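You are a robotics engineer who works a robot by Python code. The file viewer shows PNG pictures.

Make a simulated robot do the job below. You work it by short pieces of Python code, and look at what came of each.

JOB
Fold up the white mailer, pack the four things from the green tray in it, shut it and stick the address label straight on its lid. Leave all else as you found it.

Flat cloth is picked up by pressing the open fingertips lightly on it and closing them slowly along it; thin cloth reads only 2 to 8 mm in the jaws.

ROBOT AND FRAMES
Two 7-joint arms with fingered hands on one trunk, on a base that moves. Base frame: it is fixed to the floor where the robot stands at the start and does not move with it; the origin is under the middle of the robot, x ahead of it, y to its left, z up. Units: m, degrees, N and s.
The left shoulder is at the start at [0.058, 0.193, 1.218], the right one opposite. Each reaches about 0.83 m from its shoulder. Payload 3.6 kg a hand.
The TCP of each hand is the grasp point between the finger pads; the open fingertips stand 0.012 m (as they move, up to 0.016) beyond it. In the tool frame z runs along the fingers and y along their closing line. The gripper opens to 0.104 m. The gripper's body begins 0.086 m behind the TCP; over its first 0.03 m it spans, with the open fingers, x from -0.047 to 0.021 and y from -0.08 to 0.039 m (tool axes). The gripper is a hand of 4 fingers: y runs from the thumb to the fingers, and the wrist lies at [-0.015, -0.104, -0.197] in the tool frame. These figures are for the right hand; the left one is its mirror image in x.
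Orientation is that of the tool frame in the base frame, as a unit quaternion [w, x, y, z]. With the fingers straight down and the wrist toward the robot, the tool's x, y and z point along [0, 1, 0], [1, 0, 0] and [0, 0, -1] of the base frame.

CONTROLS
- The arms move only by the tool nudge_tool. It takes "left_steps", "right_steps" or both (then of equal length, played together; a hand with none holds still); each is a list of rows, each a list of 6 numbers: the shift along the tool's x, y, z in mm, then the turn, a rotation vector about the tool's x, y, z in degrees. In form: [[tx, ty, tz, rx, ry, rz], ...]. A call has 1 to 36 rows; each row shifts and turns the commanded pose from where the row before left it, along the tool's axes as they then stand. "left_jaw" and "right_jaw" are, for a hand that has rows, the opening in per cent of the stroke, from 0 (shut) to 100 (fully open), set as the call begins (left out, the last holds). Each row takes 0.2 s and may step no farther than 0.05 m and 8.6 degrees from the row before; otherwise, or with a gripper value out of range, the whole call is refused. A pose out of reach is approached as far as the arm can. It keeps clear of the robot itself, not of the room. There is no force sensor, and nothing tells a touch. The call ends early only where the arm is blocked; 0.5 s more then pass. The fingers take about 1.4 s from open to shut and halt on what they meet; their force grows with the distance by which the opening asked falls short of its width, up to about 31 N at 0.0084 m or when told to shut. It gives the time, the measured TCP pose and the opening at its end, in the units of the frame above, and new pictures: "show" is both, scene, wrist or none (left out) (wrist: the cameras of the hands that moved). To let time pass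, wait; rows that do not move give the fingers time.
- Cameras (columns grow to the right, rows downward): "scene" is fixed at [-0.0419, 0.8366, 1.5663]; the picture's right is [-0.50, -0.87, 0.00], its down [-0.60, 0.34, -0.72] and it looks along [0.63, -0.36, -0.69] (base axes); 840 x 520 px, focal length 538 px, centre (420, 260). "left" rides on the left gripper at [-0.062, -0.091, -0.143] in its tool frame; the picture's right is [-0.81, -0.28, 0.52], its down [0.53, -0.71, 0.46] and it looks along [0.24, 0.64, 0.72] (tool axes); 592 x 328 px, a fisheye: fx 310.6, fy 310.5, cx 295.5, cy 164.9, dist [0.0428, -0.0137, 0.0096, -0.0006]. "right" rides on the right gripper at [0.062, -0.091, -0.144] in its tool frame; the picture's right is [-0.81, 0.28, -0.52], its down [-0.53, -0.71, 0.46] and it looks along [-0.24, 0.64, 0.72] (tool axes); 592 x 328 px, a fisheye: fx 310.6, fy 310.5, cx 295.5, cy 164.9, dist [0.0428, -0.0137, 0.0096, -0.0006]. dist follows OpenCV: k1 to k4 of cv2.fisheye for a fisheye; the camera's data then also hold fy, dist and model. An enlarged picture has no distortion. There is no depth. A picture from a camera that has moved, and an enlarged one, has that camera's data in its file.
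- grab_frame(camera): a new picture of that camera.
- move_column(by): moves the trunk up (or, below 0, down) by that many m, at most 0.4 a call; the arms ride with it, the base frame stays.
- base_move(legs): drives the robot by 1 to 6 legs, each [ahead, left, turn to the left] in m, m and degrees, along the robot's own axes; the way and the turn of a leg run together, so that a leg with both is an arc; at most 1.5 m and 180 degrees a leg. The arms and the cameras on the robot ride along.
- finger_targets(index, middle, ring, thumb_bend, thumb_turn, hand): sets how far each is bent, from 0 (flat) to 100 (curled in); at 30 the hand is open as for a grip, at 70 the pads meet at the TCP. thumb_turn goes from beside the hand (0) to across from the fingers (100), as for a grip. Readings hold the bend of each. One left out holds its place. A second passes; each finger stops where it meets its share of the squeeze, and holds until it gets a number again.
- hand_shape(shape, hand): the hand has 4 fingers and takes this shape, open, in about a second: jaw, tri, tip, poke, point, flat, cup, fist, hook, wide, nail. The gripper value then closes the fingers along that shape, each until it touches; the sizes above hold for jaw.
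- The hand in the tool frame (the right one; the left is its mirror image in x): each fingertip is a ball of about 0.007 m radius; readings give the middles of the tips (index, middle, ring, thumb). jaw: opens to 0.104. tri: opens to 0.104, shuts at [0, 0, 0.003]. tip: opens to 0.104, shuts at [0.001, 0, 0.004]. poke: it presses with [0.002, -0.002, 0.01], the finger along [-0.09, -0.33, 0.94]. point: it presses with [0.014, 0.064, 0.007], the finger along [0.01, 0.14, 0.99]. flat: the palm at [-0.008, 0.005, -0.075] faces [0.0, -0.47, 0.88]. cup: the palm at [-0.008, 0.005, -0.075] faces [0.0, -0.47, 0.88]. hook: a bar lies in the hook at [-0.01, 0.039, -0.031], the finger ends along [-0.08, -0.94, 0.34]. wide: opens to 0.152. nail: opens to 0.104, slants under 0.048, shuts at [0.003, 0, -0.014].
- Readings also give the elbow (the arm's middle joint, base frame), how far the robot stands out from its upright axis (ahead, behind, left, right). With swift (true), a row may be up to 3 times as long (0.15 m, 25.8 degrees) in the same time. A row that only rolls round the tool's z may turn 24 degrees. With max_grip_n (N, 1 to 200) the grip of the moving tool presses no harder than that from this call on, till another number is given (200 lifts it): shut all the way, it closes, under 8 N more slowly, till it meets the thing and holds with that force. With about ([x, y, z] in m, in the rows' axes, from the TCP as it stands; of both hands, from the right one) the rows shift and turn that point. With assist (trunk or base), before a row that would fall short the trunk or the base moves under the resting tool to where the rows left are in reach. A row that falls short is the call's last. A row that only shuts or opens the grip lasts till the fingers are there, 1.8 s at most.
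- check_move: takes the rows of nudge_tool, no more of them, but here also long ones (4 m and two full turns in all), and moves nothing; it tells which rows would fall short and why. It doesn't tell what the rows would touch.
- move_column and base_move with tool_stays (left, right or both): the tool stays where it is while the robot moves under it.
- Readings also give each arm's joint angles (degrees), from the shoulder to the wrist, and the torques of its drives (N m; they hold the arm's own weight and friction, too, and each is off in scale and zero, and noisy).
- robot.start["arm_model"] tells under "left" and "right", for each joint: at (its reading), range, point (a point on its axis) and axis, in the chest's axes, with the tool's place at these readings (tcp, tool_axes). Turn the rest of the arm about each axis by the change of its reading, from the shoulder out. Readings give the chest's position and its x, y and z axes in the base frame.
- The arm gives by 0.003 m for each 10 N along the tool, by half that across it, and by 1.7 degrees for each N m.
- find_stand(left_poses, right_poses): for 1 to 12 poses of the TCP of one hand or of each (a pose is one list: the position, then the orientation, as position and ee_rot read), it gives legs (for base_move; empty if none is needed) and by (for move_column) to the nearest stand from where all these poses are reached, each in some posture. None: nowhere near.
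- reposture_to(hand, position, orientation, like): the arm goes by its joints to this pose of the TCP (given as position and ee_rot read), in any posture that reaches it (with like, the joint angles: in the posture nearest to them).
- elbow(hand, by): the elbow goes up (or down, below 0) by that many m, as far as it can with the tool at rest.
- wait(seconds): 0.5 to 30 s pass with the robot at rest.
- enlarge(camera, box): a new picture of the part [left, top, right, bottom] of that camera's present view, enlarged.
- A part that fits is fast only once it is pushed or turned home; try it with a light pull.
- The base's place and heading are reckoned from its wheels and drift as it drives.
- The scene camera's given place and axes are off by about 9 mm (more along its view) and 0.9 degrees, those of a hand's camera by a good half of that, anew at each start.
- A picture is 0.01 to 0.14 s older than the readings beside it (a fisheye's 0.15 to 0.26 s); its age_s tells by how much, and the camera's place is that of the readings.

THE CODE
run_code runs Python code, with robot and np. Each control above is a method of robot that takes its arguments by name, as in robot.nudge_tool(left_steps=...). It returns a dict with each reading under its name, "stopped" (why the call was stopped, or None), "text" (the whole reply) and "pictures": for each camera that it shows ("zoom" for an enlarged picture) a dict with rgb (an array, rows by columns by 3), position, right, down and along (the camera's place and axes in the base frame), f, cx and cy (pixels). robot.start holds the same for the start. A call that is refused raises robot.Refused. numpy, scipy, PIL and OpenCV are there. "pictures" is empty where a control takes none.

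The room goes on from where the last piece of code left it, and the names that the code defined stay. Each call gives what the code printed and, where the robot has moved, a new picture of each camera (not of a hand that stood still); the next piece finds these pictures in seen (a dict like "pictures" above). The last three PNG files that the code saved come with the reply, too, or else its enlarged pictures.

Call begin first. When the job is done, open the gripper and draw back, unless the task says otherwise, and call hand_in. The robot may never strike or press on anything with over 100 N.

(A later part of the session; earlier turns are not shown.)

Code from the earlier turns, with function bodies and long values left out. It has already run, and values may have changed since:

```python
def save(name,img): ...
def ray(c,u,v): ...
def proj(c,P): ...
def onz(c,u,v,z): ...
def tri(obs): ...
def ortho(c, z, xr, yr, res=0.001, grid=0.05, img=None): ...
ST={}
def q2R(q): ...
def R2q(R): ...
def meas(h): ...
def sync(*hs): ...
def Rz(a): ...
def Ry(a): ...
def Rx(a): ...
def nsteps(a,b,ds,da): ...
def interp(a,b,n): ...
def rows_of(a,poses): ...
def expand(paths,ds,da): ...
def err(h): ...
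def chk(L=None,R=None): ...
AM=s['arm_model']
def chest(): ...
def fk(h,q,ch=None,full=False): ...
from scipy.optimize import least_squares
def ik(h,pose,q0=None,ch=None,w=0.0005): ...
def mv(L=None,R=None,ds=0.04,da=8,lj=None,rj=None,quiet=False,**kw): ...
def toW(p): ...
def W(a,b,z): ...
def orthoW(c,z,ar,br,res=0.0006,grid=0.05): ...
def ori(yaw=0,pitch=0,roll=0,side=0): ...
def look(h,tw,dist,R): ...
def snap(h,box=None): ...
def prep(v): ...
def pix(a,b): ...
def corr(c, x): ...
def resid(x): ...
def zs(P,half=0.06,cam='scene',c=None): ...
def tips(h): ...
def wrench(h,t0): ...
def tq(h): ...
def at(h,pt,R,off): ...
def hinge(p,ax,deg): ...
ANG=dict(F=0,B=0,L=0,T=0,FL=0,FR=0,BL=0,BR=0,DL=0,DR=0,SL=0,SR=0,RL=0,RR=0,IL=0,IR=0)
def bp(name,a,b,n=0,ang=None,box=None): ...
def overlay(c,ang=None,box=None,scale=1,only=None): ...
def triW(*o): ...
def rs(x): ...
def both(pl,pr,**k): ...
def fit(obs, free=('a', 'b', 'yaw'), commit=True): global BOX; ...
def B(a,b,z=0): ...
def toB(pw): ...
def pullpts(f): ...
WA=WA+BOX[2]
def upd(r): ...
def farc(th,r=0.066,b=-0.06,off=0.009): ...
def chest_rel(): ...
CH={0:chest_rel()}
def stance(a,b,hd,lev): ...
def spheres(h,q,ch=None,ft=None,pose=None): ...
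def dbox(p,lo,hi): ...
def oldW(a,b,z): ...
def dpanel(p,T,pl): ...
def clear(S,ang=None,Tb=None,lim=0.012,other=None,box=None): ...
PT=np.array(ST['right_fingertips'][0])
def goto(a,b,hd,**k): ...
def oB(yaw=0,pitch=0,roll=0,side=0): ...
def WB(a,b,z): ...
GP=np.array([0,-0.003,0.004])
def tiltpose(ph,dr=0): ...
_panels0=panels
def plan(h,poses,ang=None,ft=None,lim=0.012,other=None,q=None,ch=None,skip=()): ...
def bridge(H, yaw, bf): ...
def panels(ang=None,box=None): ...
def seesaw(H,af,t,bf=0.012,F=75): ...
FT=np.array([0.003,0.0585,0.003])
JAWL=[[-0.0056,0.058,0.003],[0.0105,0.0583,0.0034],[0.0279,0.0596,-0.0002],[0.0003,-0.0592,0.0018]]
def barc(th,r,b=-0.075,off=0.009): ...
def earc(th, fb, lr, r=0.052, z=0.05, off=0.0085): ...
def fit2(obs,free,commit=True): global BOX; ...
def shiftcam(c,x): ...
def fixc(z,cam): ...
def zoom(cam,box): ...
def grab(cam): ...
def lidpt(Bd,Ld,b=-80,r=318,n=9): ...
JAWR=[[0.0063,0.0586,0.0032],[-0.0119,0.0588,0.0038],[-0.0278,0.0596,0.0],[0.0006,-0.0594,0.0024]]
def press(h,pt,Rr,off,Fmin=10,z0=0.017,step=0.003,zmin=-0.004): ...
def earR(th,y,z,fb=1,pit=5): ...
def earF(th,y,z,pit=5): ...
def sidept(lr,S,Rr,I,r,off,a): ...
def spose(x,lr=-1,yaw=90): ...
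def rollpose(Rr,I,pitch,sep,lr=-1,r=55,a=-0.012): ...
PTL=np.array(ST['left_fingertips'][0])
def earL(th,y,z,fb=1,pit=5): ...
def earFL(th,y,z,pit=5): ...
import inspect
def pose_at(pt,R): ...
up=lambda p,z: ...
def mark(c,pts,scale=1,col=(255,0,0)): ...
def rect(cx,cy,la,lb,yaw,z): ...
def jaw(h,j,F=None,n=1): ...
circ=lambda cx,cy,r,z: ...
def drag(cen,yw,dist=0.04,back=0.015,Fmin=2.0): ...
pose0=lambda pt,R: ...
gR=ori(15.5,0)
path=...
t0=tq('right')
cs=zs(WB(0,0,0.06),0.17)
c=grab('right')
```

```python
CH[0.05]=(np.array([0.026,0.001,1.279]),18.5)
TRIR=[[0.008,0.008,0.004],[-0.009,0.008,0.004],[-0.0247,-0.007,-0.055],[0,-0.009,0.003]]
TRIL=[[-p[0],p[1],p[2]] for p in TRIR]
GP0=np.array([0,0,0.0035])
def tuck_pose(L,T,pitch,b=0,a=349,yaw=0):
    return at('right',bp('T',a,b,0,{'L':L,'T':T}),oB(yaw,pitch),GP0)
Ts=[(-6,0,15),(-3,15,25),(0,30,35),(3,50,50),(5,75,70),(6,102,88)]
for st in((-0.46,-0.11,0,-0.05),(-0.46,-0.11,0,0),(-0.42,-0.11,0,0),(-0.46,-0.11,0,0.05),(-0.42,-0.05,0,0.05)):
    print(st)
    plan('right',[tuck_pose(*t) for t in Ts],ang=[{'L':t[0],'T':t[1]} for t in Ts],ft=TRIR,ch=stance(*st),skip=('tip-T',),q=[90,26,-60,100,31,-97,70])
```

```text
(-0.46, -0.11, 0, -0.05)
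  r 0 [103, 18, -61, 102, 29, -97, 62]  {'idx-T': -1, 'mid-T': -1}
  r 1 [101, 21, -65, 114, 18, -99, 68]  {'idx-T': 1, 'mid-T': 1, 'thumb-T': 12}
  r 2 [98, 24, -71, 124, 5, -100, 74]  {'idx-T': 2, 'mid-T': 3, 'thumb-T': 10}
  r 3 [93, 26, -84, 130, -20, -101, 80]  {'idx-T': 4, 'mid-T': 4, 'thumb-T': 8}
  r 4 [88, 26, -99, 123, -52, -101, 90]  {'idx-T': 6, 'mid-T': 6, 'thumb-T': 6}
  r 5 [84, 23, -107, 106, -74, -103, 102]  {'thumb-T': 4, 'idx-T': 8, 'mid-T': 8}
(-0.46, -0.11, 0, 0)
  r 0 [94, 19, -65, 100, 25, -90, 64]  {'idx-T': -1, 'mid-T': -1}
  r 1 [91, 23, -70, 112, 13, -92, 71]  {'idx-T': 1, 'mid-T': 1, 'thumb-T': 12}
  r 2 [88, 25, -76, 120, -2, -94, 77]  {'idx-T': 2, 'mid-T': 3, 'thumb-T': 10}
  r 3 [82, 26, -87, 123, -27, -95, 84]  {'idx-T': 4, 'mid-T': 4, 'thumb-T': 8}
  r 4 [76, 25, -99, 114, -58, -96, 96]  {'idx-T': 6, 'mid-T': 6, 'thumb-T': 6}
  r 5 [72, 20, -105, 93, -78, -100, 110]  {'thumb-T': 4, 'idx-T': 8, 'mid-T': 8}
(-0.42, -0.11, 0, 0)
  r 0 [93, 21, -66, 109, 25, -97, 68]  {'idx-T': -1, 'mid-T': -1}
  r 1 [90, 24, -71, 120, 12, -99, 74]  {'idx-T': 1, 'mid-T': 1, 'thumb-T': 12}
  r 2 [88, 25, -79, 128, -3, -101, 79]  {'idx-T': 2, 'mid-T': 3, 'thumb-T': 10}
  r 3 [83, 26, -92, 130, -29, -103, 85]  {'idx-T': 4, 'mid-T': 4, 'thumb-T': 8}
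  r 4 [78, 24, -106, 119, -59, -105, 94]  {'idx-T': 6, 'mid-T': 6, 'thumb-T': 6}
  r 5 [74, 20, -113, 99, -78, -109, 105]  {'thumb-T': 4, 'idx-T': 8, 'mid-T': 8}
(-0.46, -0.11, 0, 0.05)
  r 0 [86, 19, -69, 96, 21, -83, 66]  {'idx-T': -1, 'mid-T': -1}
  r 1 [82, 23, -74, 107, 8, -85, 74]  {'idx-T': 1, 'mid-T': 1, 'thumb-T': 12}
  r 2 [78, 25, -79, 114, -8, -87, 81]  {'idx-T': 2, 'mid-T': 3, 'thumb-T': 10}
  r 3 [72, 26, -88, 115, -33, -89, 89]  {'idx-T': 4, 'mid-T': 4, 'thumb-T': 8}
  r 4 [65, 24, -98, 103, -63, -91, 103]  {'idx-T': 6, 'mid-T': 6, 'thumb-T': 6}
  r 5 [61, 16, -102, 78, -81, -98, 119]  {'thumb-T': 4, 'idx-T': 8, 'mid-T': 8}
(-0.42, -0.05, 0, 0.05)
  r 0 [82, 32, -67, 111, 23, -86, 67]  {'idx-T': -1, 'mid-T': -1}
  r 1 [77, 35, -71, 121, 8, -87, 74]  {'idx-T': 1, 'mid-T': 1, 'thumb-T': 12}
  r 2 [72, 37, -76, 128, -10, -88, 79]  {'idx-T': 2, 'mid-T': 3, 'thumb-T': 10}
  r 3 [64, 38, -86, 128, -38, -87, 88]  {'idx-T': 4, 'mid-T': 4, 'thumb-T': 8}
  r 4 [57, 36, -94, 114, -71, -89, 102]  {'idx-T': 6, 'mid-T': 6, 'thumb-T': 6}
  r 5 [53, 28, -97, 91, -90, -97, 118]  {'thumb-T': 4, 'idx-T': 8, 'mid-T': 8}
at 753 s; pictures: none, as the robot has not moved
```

```python
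def dust_R(h,L,Dh,tilt):
    # hand frame: z toward the crease in the flap plane (flap angle Dh), fingers on the outer face; tilt>0 = pointing more toward the lid hinge
    n='DR' if h=='right' else 'DL';s_=-1 if h=='right' else 1
    T=panels({'L':L,n:Dh})[n][0][:3,:3];ea,eb,en=T[:,0],T[:,1]*s_,T[:,2]
    z=-eb*np.cos(np.radians(tilt))-ea*np.sin(np.radians(tilt));y=-en
    return Rz(WA)@np.c_[np.cross(y,z),y,z]
def dust_pose(h,L,D,Dh,tilt,s=102,d=52,off=GP0,back=0):
    n='DR' if h=='right' else 'DL';s_=-1 if h=='right' else 1
    R_=dust_R(h,L,Dh,tilt)
    return at(h,bp(n,147.5+s,s_*(105+d),0,{'L':L,n:D}),R_,np.array(off)+[0,0,back])
Ds=[(0,0,10,20),(0,30,32,25),(0,60,52,30),(0,93,72,30),(25,93,72,42),(50,93,72,58)]
def plan2(seqR,seqL,angs,ch,ftR,ftL,qR=None,qL=None,skip=(),lim=0.012):
    for i,(pr,pl,A) in enumerate(zip(seqR,seqL,angs)):
        qR,eR=ik('right',pr,qR,ch);qL,eL=ik('left',pl,qL,ch)
        SR=spheres('right',qR,ch,ftR);SL=spheres('left',qL,ch,ftL)
        for h,q,e,c in(('r',qR,eR,clear(SR,A,lim=lim,other=SL)),('l',qL,eL,clear(SL,A,lim=lim))):
            c={k:v for k,v in c.items() if not any(s_ in k for s_ in skip)}
            print(' ',h,i,np.round(q).astype(int).tolist(),'IKERR %.3f'%e if e>1e-3 else '',dict(list(c.items())[:7]))
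    return qR,qL
for st in((-0.46,-0.11,0,-0.05),(-0.48,-0.11,0,0)):
    print(st)
    plan2([dust_pose('right',*d) for d in Ds],[dust_pose('left',*d) for d in Ds],[{'L':d[0],'DL':d[1],'DR':d[1],'T':70} for d in Ds],stance(*st),TRIR,TRIL,qR=[40,30,-20,100,0,-30,0],qL=[40,30,20,100,0,-30,0],skip=('tip-D',))
print(ST['left_joint angles'],AM['left']['range'])
```

```text
(-0.46, -0.11, 0, -0.05)
  r 0 [45, 32, -4, 100, 77, -50, 38]  {'idx-DR': 1, 'mid-DR': 2, 'thumb-DR': 11}
  l 0 [48, 9, 16, 101, 62, -73, 29]  {'idx-DL': 1, 'mid-DL': 2, 'thumb-DL': 11}
  r 1 [34, 24, -2, 124, 30, -55, 74]  {'idx-DR': 3, 'mid-DR': 4, 'thumb-DR': 9}
  l 1 [36, 0, 12, 124, 30, -68, 49]  {'idx-DL': 3, 'mid-DL': 4, 'thumb-DL': 9}
  r 2 [33, 7, -11, 134, -9, -72, 86]  {'idx-DR': 4, 'thumb-DR': 6, 'mid-DR': 6}
  l 2 [31, -17, 1, 134, -10, -68, 59]  {'idx-DL': 4, 'thumb-DL': 6, 'mid-DL': 6}
  r 3 [32, -10, -23, 129, -47, -77, 98]  {'wrist~wrist': -2, 'thumb-DR': 3, 'idx-DR': 6, 'fore~fore': 9, 'mid-DR': 9}
  l 3 [27, -21, -18, 128, -50, -68, 90]  {'thumb-DL': 3, 'idx-DL': 6, 'mid-DL': 9}
  r 4 [16, -3, -28, 127, -67, -58, 122]  {'wrist~wrist': -6, 'thumb-DR': 3, 'idx-DR': 5, 'mid-DR': 9}
  l 4 [10, -15, -22, 127, -69, -45, 116]  {'thumb-DL': 3, 'idx-DL': 5, 'mid-DL': 9}
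  r 5 [11, 0, -30, 114, -94, -53, 153]  {'wrist~wrist': -6, 'cam~cam': -1, 'idx-DR': 3, 'thumb-DR': 4, 'mid-DR': 8, 'midtip-RR': 9, 'midtip-IR': 10}
  l 5 [6, -11, -22, 114, -103, -42, 156]  {'idx-DL': 3, 'thumb-DL': 4, 'mid-DL': 8, 'midtip-RL': 9, 'midtip-IL': 9, 'midtip-SL': 10, 'thumb-T': 10}
(-0.48, -0.11, 0, 0)
  r 0 [44, 30, -8, 86, 83, -46, 25]  {'idx-DR': 1, 'mid-DR': 2, 'thumb-DR': 11}
  l 0 [45, 8, 16, 86, 64, -67, 17]  {'idx-DL': 1, 'mid-DL': 2, 'thumb-DL': 11}
  r 1 [30, 22, -5, 111, 31, -45, 68]  {'idx-DR': 3, 'mid-DR': 4, 'thumb-DR': 9}
  l 1 [32, -3, 13, 111, 32, -59, 40]  {'idx-DL': 3, 'mid-DL': 4, 'thumb-DL': 9}
  r 2 [26, 0, -6, 122, -10, -58, 80]  {'idx-DR': 4, 'mid-DR': 6, 'thumb-DR': 6}
  l 2 [26, -21, 7, 122, -6, -55, 54]  {'idx-DL': 4, 'mid-DL': 6, 'thumb-DL': 6}
  r 3 [23, -21, -12, 117, -50, -57, 96]  {'fore~fore': -11, 'wrist~wrist': -2, 'thumb-DR': 3, 'idx-DR': 6, 'mid-DR': 9}
  l 3 [23, -21, -13, 117, -50, -57, 96]  {'thumb-DL': 3, 'idx-DL': 6, 'mid-DL': 9}
  r 4 [8, -20, -13, 114, -75, -33, 125]  {'fore~fore': -16, 'wrist~wrist': -3, 'thumb-DR': 3, 'idx-DR': 5, 'mid-DR': 9}
  l 4 [8, -20, -13, 113, -76, -34, 125]  {'thumb-DL': 3, 'idx-DL': 5, 'mid-DL': 9}
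  r 5 [7, -12, -17, 99, -111, -41, 170]  {'wrist~wrist': -5, 'cam~cam': -1, 'fore~fore': 3, 'idx-DR': 3, 'thumb-DR': 4, 'mid-DR': 8, 'midtip-RR': 9}
  l 5 [7, -12, -17, 99, -111, -41, 169]  {'idx-DL': 3, 'thumb-DL': 4, 'mid-DL': 8, 'midtip-RL': 9, 'midtip-IL': 9, 'midtip-SL': 10, 'thumb-T': 10}
[29.5, 43.5, 30.7, 125.8, 75.9, -92.3, -17.9] [[-66.0, 170.0], [-23.0, 147.0], [-147.0, 147.0], [2.0, 144.0], [-164.0, 164.0], [-115.0, 115.0], [-172.0, 172.0]]
at 753 s; pictures: none, as the robot has not moved
```

```python
mv(R=[pose0((0.0,-0.27,0.13),ori(10,10))],ds=0.03)
upd(robot.move_column(by=0.05));sync()
goto(-0.46,-0.11,0)
print(toW(meas('right')[0]),toW(meas('left')[0]),ST['chest position'],ST['trunk travel left (down, up)'])
upd(robot.hand_shape(shape='tri',hand='left'));sync()
cr=grab('right');cl=grab('left');cs=zs(WB(0.03,0,0.14),0.2)
save('a.png',overlay(cr,scale=2));save('b.png',overlay(cl,scale=2));save('c.png',overlay(cs))
```

```text
right W [-0.0003 -0.2688  0.1354] err [-0.1  1.3  2. ] [-0.  -0.1 -0.2] w 0.0631 J [86.4, 42.4, -72.7, 135.3, 24.2, -89.1, 71.9]
base None [-0.4594 -0.1084 -0.7804] 0.2091079825349489
[ 0.0015 -0.1715  0.1833] [-0.0433  0.2125  0.2389] [0.0714, 0.416, 1.2271] [-0.448, 0.088]
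at 760 s; pictures: scene, right, left, a.png, b.png, c.png
```

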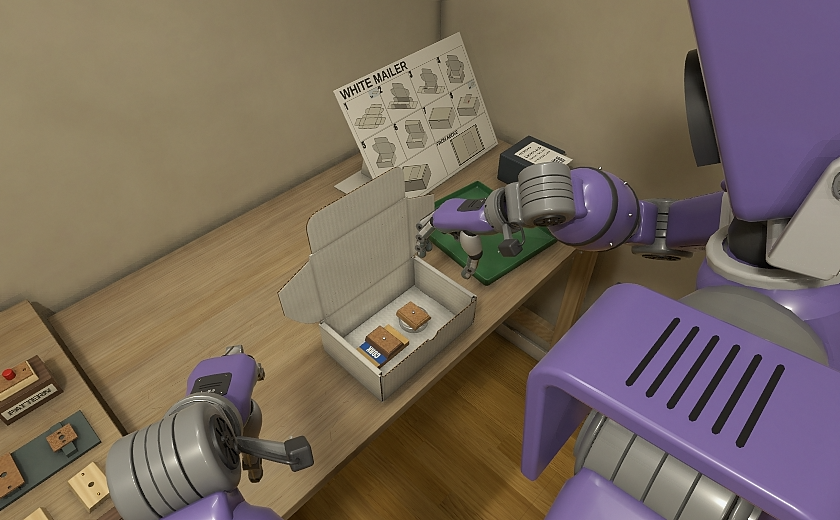

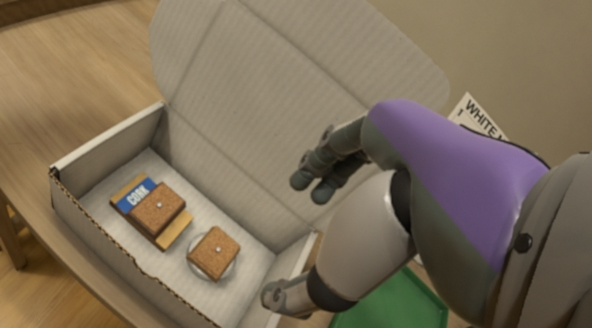

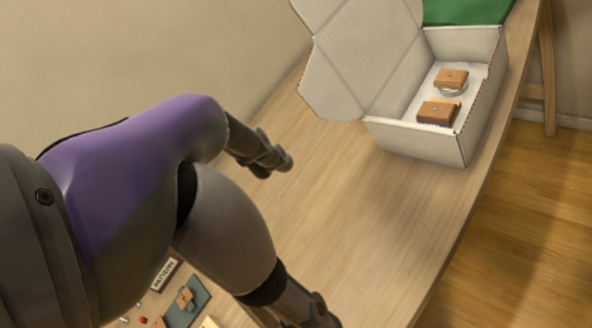

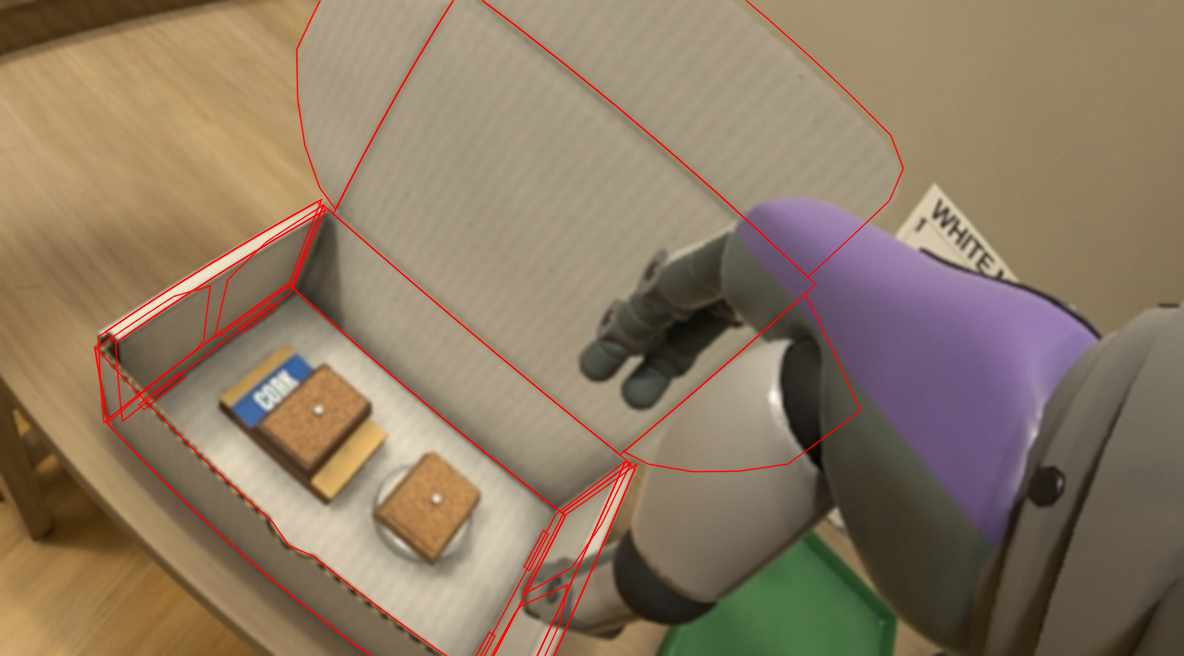

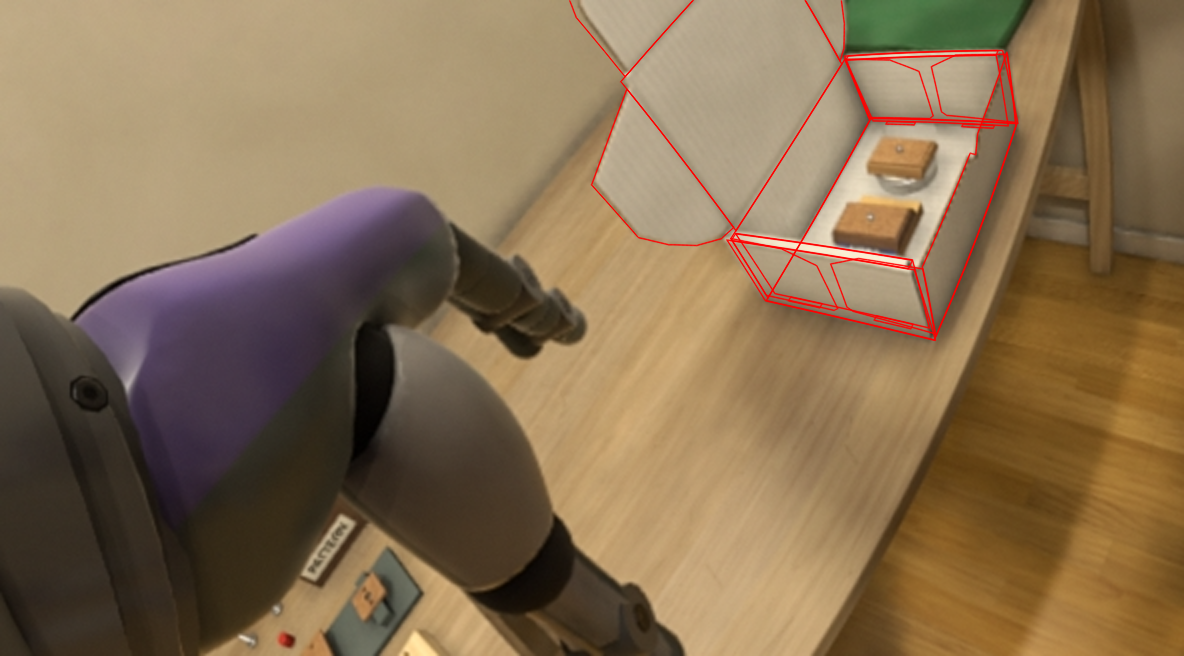

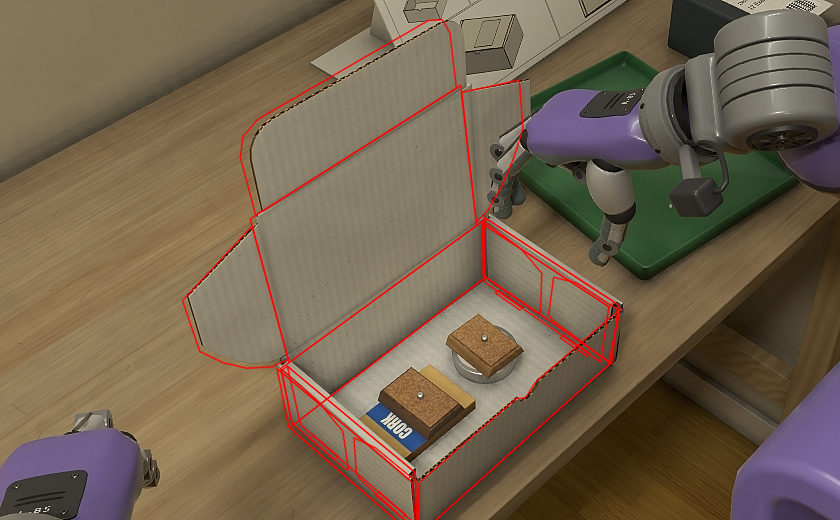

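```python
ANG['T']=4
ftO=ST['right_fingertips']
pre=tuck_pose(-6,4,15);pre2=(pre[0]+np.array([0,0,0.04]),pre[1])
path=[pose0((0.01,-0.16,0.25),ori(5,20)),pose0((0.035,-0.14,0.325),ori(0,22)),pre2]
plan('right',path+[pre],lim=0.02)
mv(R=path,ds=0.03,da=6,rj=45)
print(tips('right'),bp('T',363,0))
cr=grab('right');cs=zs(WB(0.08,0,0.27),0.12)
save('a.png',overlay(cr,scale=2));save('c.png',overlay(cs))
```

```text
r 0 [63, 25, -47, 137, 6, -104, 51]  {}
  r 1 [86, 23, -56, 130, 17, -113, 64]  {}
  r 2 [92, 15, -55, 100, 22, -97, 56]  {}
  r 3 [88, 16, -57, 101, 19, -94, 58]  {}
right W [ 0.1456 -0.1099  0.3193] err [ 5.1  1.7 -0.3] [-0.1 -0.1  0.1] w 0.0472 J [88.8, 12.0, -49.7, 99.1, 17.9, -98.4, 51.1]
[[ 0.1768 -0.1014  0.3232]
 [ 0.1763 -0.119   0.3236]
 [ 0.1247 -0.1343  0.3721]
 [ 0.1165 -0.1094  0.3079]] [ 0.1416 -0.11    0.2902]
at 766 s; pictures: scene, right, a.png, c.png
```

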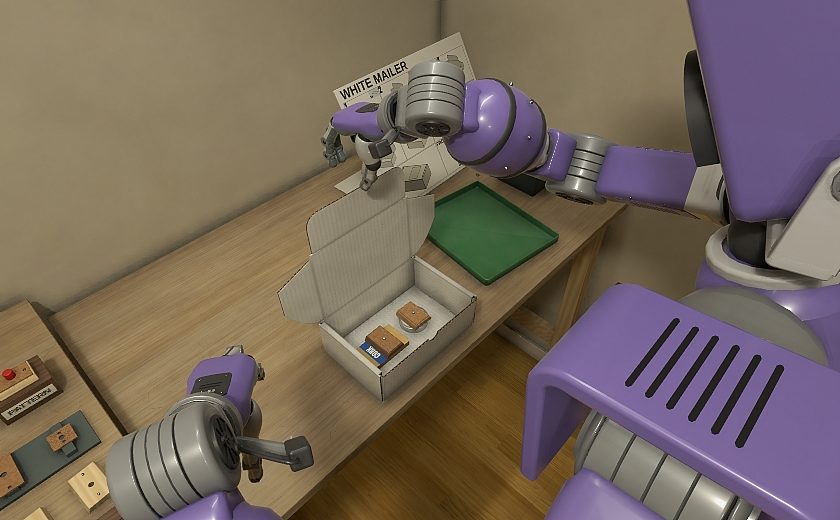

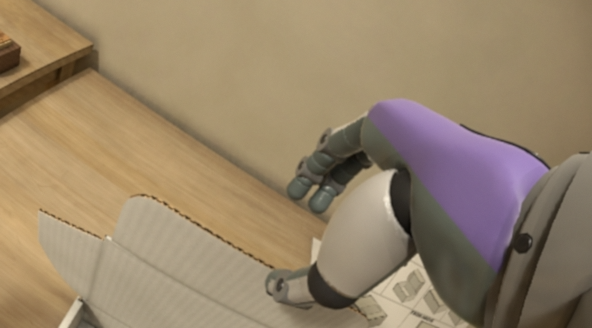

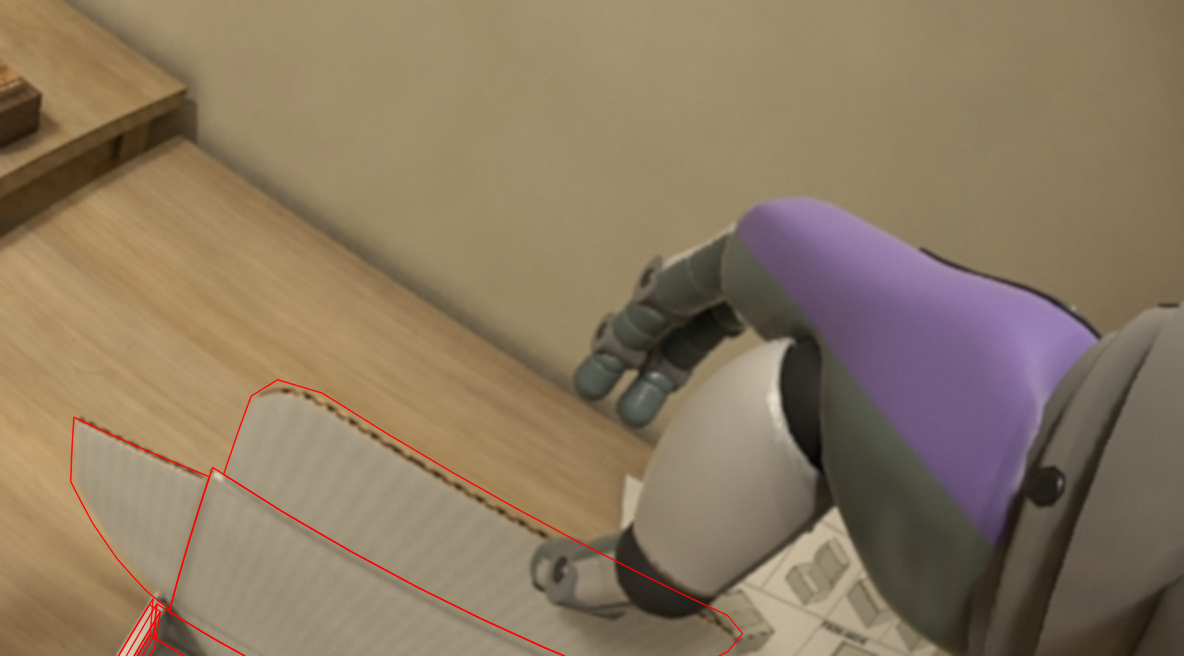

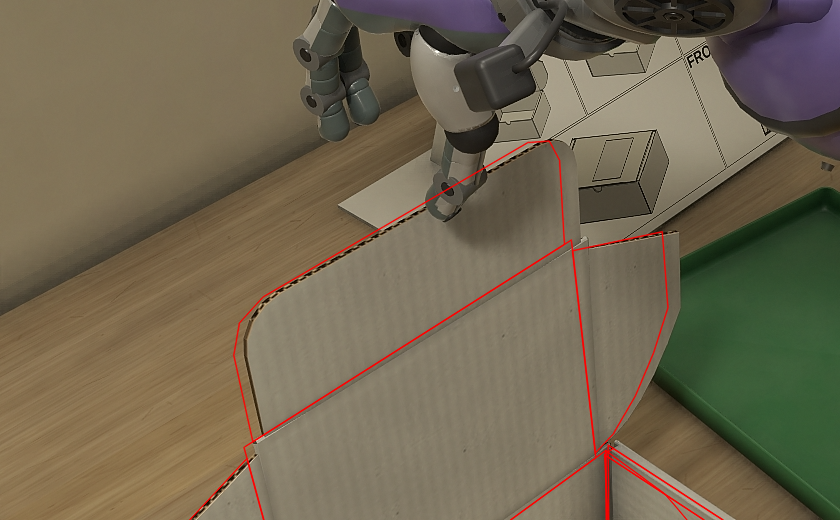

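```python
ANG['T']=6
aT=346
mv(R=[tuck_pose(-6,6,15,a=aT)],ds=0.01)
jaw('right',0,12);print(tips('right'))
t0=tq('right')
def tpath(P0,P1,n): return [tuck_pose(*[P0[k]+(P1[k]-P0[k])*i/n for k in range(3)],a=aT) for i in range(1,n+1)]
mv(R=tpath((-6,6,15),(-3,18,26),3)+tpath((-3,18,26),(0,35,39),4),ds=0.008,da=4)
ANG.update(L=0,T=35)
print(wrench('right',t0))
cl=grab('left');cs=zs(WB(0.03,0,0.15),0.2)
save('b.png',overlay(cl,scale=2));save('c.png',overlay(cs))
```

```text
right W [ 0.1398 -0.1105  0.277 ] err [ 1.6 -0.   0.4] [ 0.1 -0.2  0.1] w 0.0472 J [84.3, 14.0, -52.7, 101.1, 15.3, -95.0, 53.9]
jaw right 0.0003 None
[[ 0.1451 -0.1027  0.2744]
 [ 0.1453 -0.1184  0.2748]
 [ 0.1179 -0.1355  0.3375]
 [ 0.1319 -0.1106  0.2717]]
right W [ 0.0909 -0.1116  0.2716] err [ 0.3 -1.6  4.6] [ 0.4 -0.3  0.2] w 0.0003 J [73.7, 21.7, -65.3, 121.2, -15.2, -90.9, 66.2]
[-3.0771 -0.5867  8.8859]
at 776 s; pictures: scene, right, b.png, c.png
```

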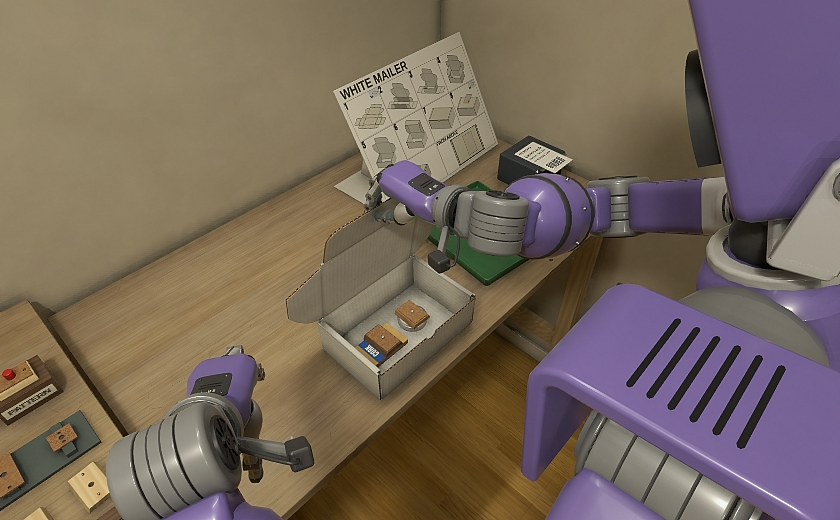

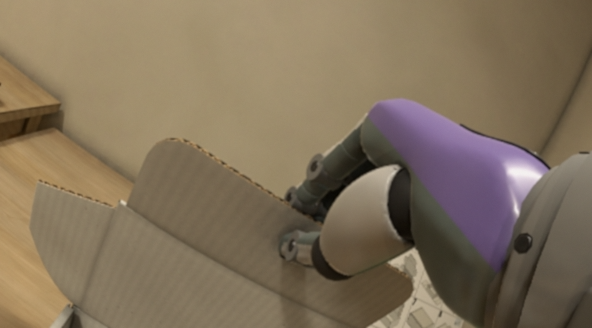

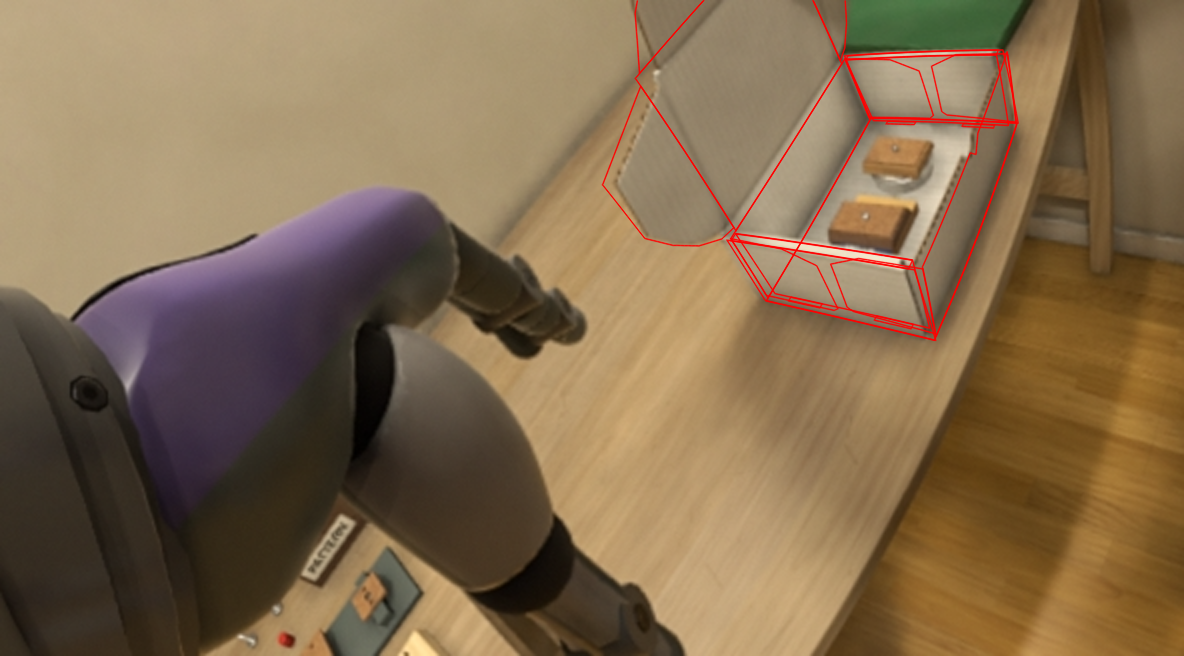

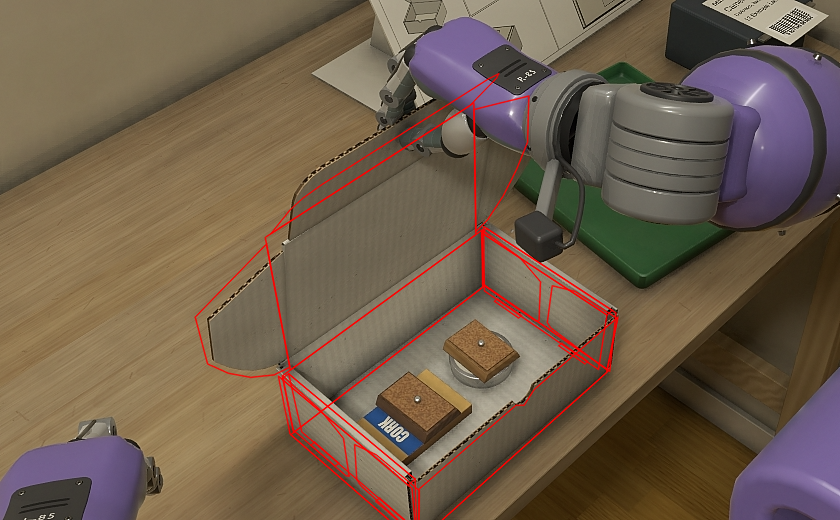

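```python
cr=grab('right')
fit([(cl,'L',292.5,105,657/2,72/2),(cl,'DL',263,171,615/2,186/2),(cl,'base',-74,116,929/2,336/2),(cl,'base',74,116,765/2,296/2),(cr,'L',292.5,105,124,203),(cr,'DL',263,171,39,180)],free=('a','L','DL'))
print(tips('right'),ST['right_fingertips'])
for T in (10,15,20,25): print(T,bp('T',aT,0,0,{'T':T}))
ANG['T']=18
save('a.png',overlay(cr,scale=2));save('b.png',overlay(cl,scale=2))
```

```text
fit {'a': 53.4, 'L': 6.9, 'DL': -3.0} res [4.1 2.9 1.  2.1 8.3 4.9]
[[ 0.0981 -0.1028  0.2723]
 [ 0.0973 -0.1215  0.272 ]
 [ 0.047  -0.1381  0.3192]
 [ 0.087  -0.1118  0.2644]] [[0.0088, 0.006, 0.0041], [-0.0099, 0.0052, 0.0037], [-0.0261, -0.0037, -0.0648], [-0.0002, -0.0076, 0.0031]]
10 [ 0.0946 -0.11    0.2707]
15 [ 0.0902 -0.11    0.2691]
20 [ 0.0859 -0.11    0.2672]
25 [ 0.0819 -0.11    0.2649]
at 778 s; pictures: a.png, b.png
```

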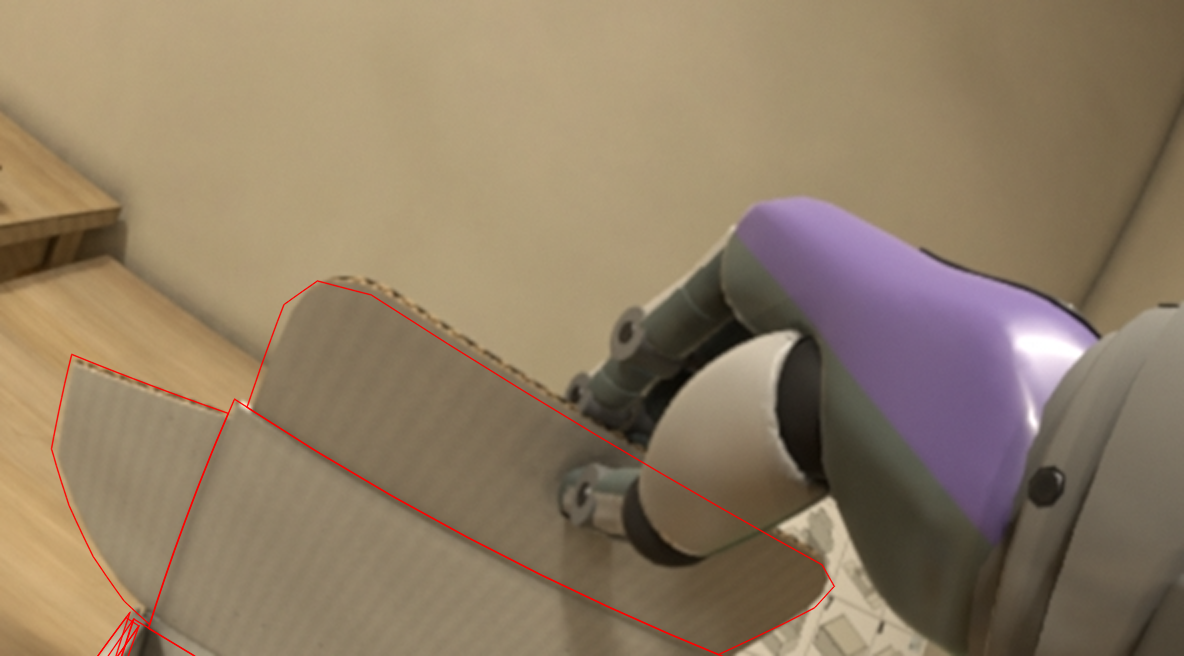

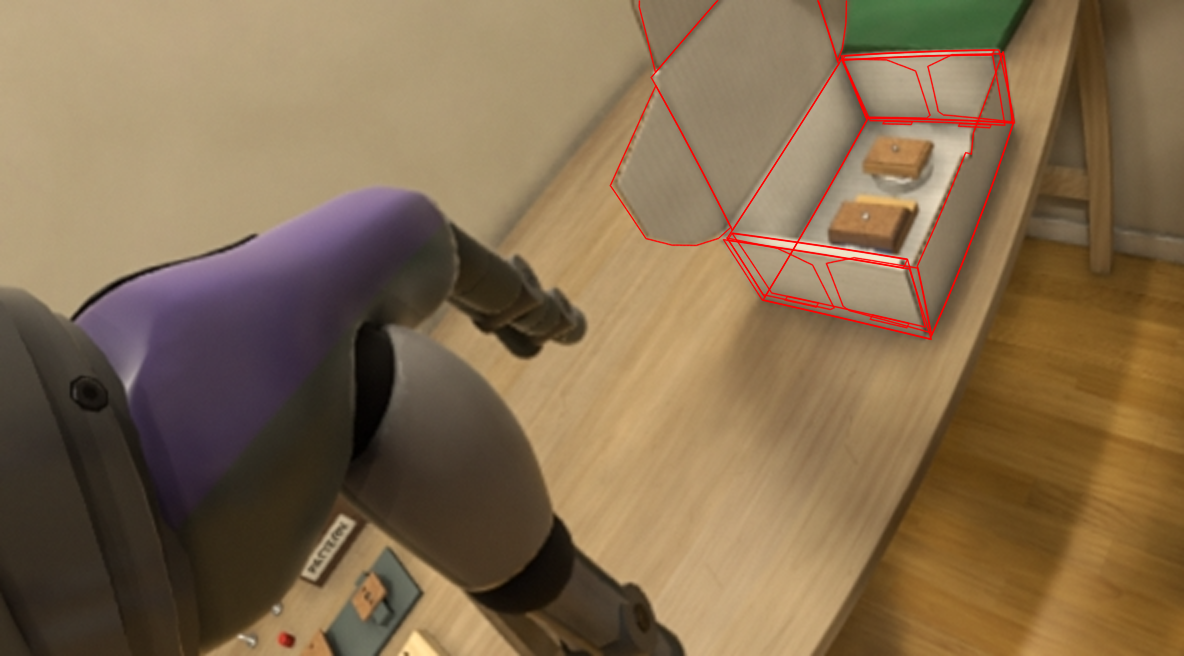

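```python
ANG.update(T=14,DL=0)
def pinchpt(h): 
    p,R_=meas(h);return toW(p+R_@GP0)
def solveLT():
    p=pinchpt('right');so=least_squares(lambda x:(bp('T',aT,0,0,{'L':x[0],'T':x[1]})-p)[[0,2]]*1000,[3,max(20,ANG['T'])]);return so.x
print(solveLT())
for Lc,Tc,pc in((-1,34,40),(-2,40,44),(-2,47,49),(-1,55,54)):
    mv(R=[tuck_pose(Lc,Tc,pc,a=aT)],ds=0.004,da=3,quiet=True)
    F=wrench('right',t0);print((Lc,Tc),np.round(F,1),np.round(err('right')[0],1),np.round(solveLT(),1))
    if F[2]>18: break
x=solveLT();ANG.update(L=x[0],T=x[1])
cl=grab('left');cr=grab('right')
save('a.png',overlay(cr,scale=2));save('b.png',overlay(cl,scale=2))
```

```text
[ 5.0154 18.7814]
(-1, 34) [-0.9 -0.7  7.8] [-0.6  1.4  5. ] [ 3.1 17.6]
(-2, 40) [-0.9 -0.5 10.3] [-0.6 -0.1  7.1] [ 3.2 19.4]
(-2, 47) [-0.2  0.4 12.9] [ 0.7 -0.8  8.8] [ 2.4 26.9]
(-1, 55) [-0.3 -1.  13.8] [-1.5 -0.3 10.4] [ 3.7 34.3]
at 785 s; pictures: scene, right, a.png, b.png
```

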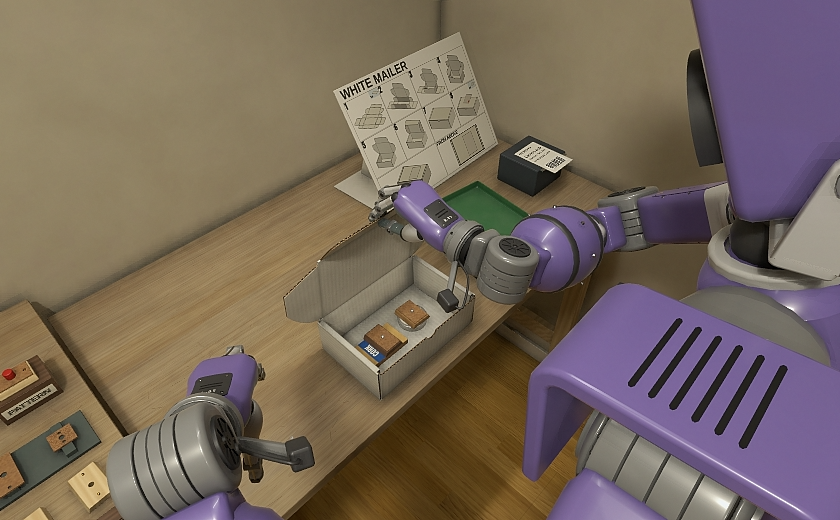

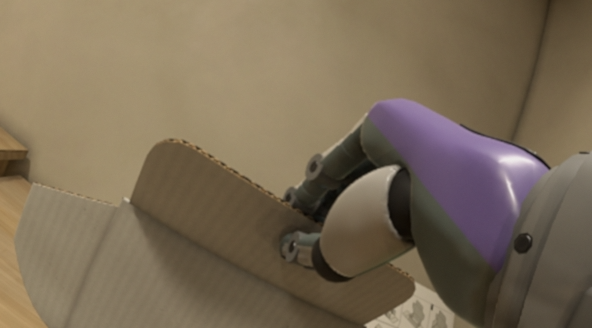

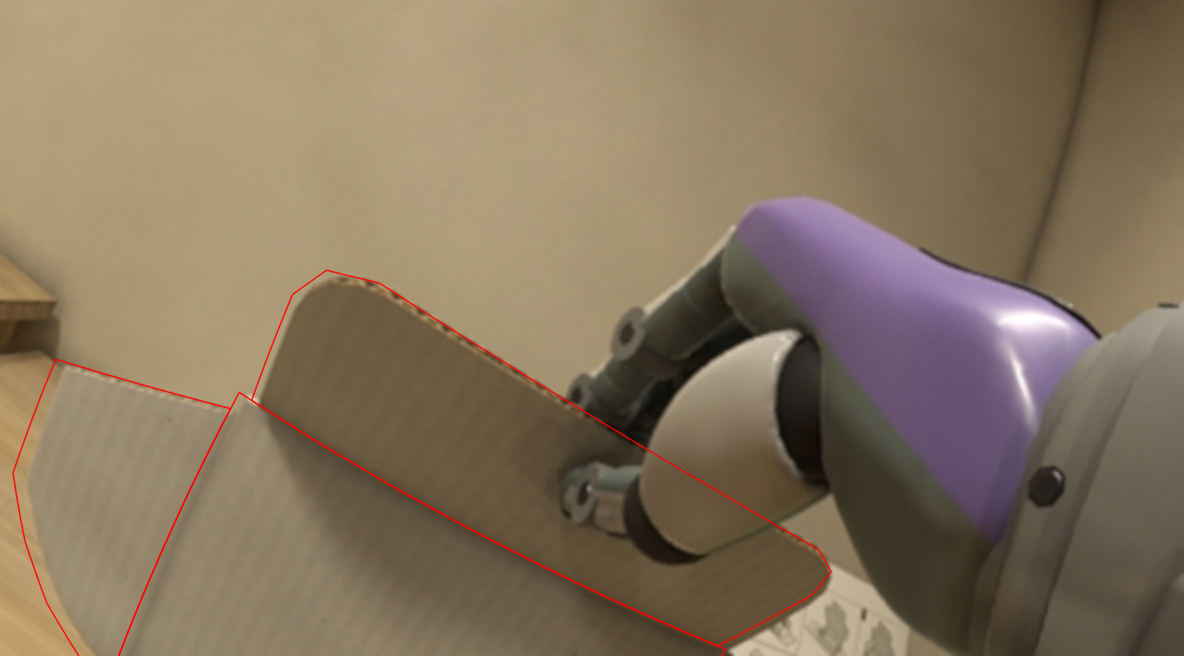

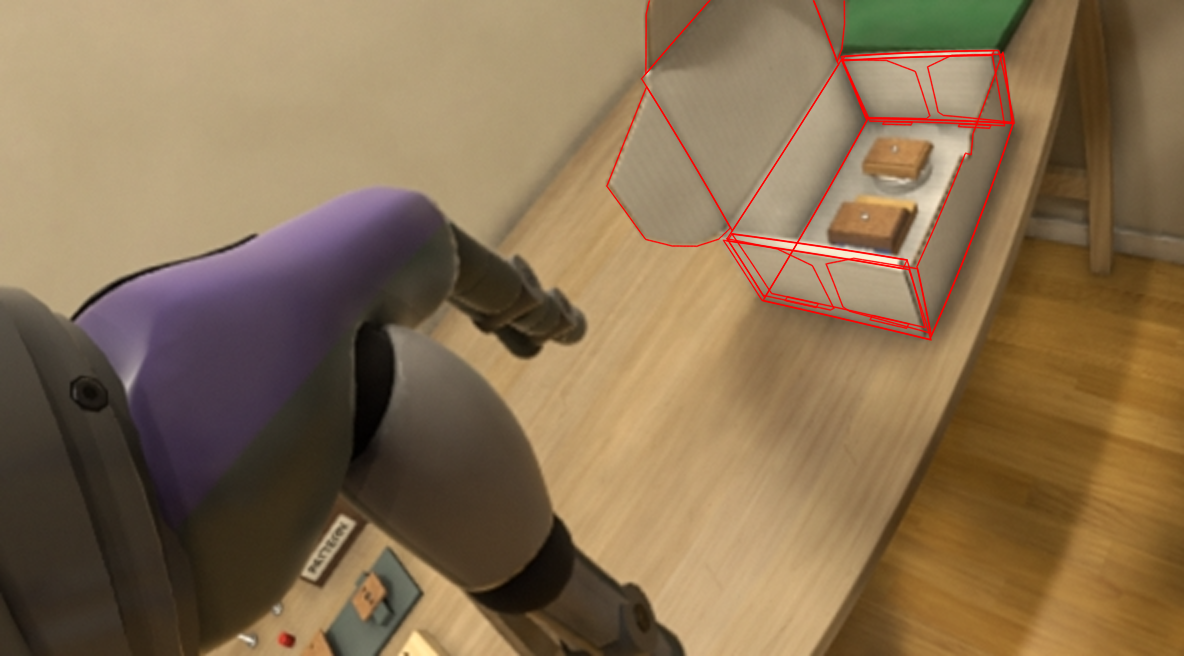

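```python
print(err('right'),meas('right')[1].T@Rz(WA)@[1,0,0])
mv(R=[tuck_pose(3,38,56,a=aT)],ds=0.003,da=3,quiet=True)
print(np.round(wrench('right',t0),1),[np.round(e,1) for e in err('right')],np.round(solveLT(),1))
seqT=[(2,46,63),(1,54,70),(0,62,77),(0,68,82)]
plan('right',[tuck_pose(*t,a=aT) for t in seqT],ang=[{'L':t[0],'T':t[1]} for t in seqT],skip=('-T',),lim=0.03)
for Lc,Tc,pc in seqT:
    mv(R=[tuck_pose(Lc,Tc,pc,a=aT)],ds=0.004,da=3,quiet=True)
    F=wrench('right',t0);print((Lc,Tc),np.round(F,1),[np.round(e,1) for e in err('right')],np.round(solveLT(),1))
    if F[2]>18: break
x=solveLT();ANG.update(L=x[0],T=x[1])
cl=grab('left');cr=grab('right')
save('a.png',overlay(cr,scale=2));save('b.png',overlay(cl,scale=2));print(ST['right_joint angles'])
```

```text
(array([-1.452 , -0.2677, 10.4183]), array([ 0.5982, -0.2473,  0.2129])) [-0.0037  0.5819  0.8133]
[4.3 2.5 2.4] [array([2.7, 1.3, 1.3]), array([0.2, 0.2, 0.3])] [ 2.4 36.6]
  r 0 [66, 25, -77, 117, -51, -82, 82]  {}
  r 1 [65, 25, -80, 113, -62, -81, 88]  {}
  r 2 [64, 24, -83, 107, -72, -82, 95]  {}
  r 3 [63, 24, -84, 103, -78, -83, 100]  {}
(2, 46) [4.2 3.3 6.7] [array([0.8, 0.9, 3.9]), array([ 0.2, -0.1,  0.2])] [ 3.2 38.7]
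(1, 54) [4.5 3.1 8.4] [array([-0.2, -0.1,  4.2]), array([ 0.3, -0. ,  0. ])] [ 2.4 46.7]
(0, 62) [4.5 3.8 8.7] [array([1.5, 0.2, 3.3]), array([ 0. ,  0.1, -0.1])] [ 0.2 57.8]
(0, 68) [5.6 4.9 8.2] [array([ 2.1, -0.2,  3.2]), array([ 0.1, -0.3, -0.2])] [-0.2 64.5]
[63.4, 23.7, -84.2, 102.8, -77.9, -82.8, 99.4]
at 794 s; pictures: scene, right, a.png, b.png
```

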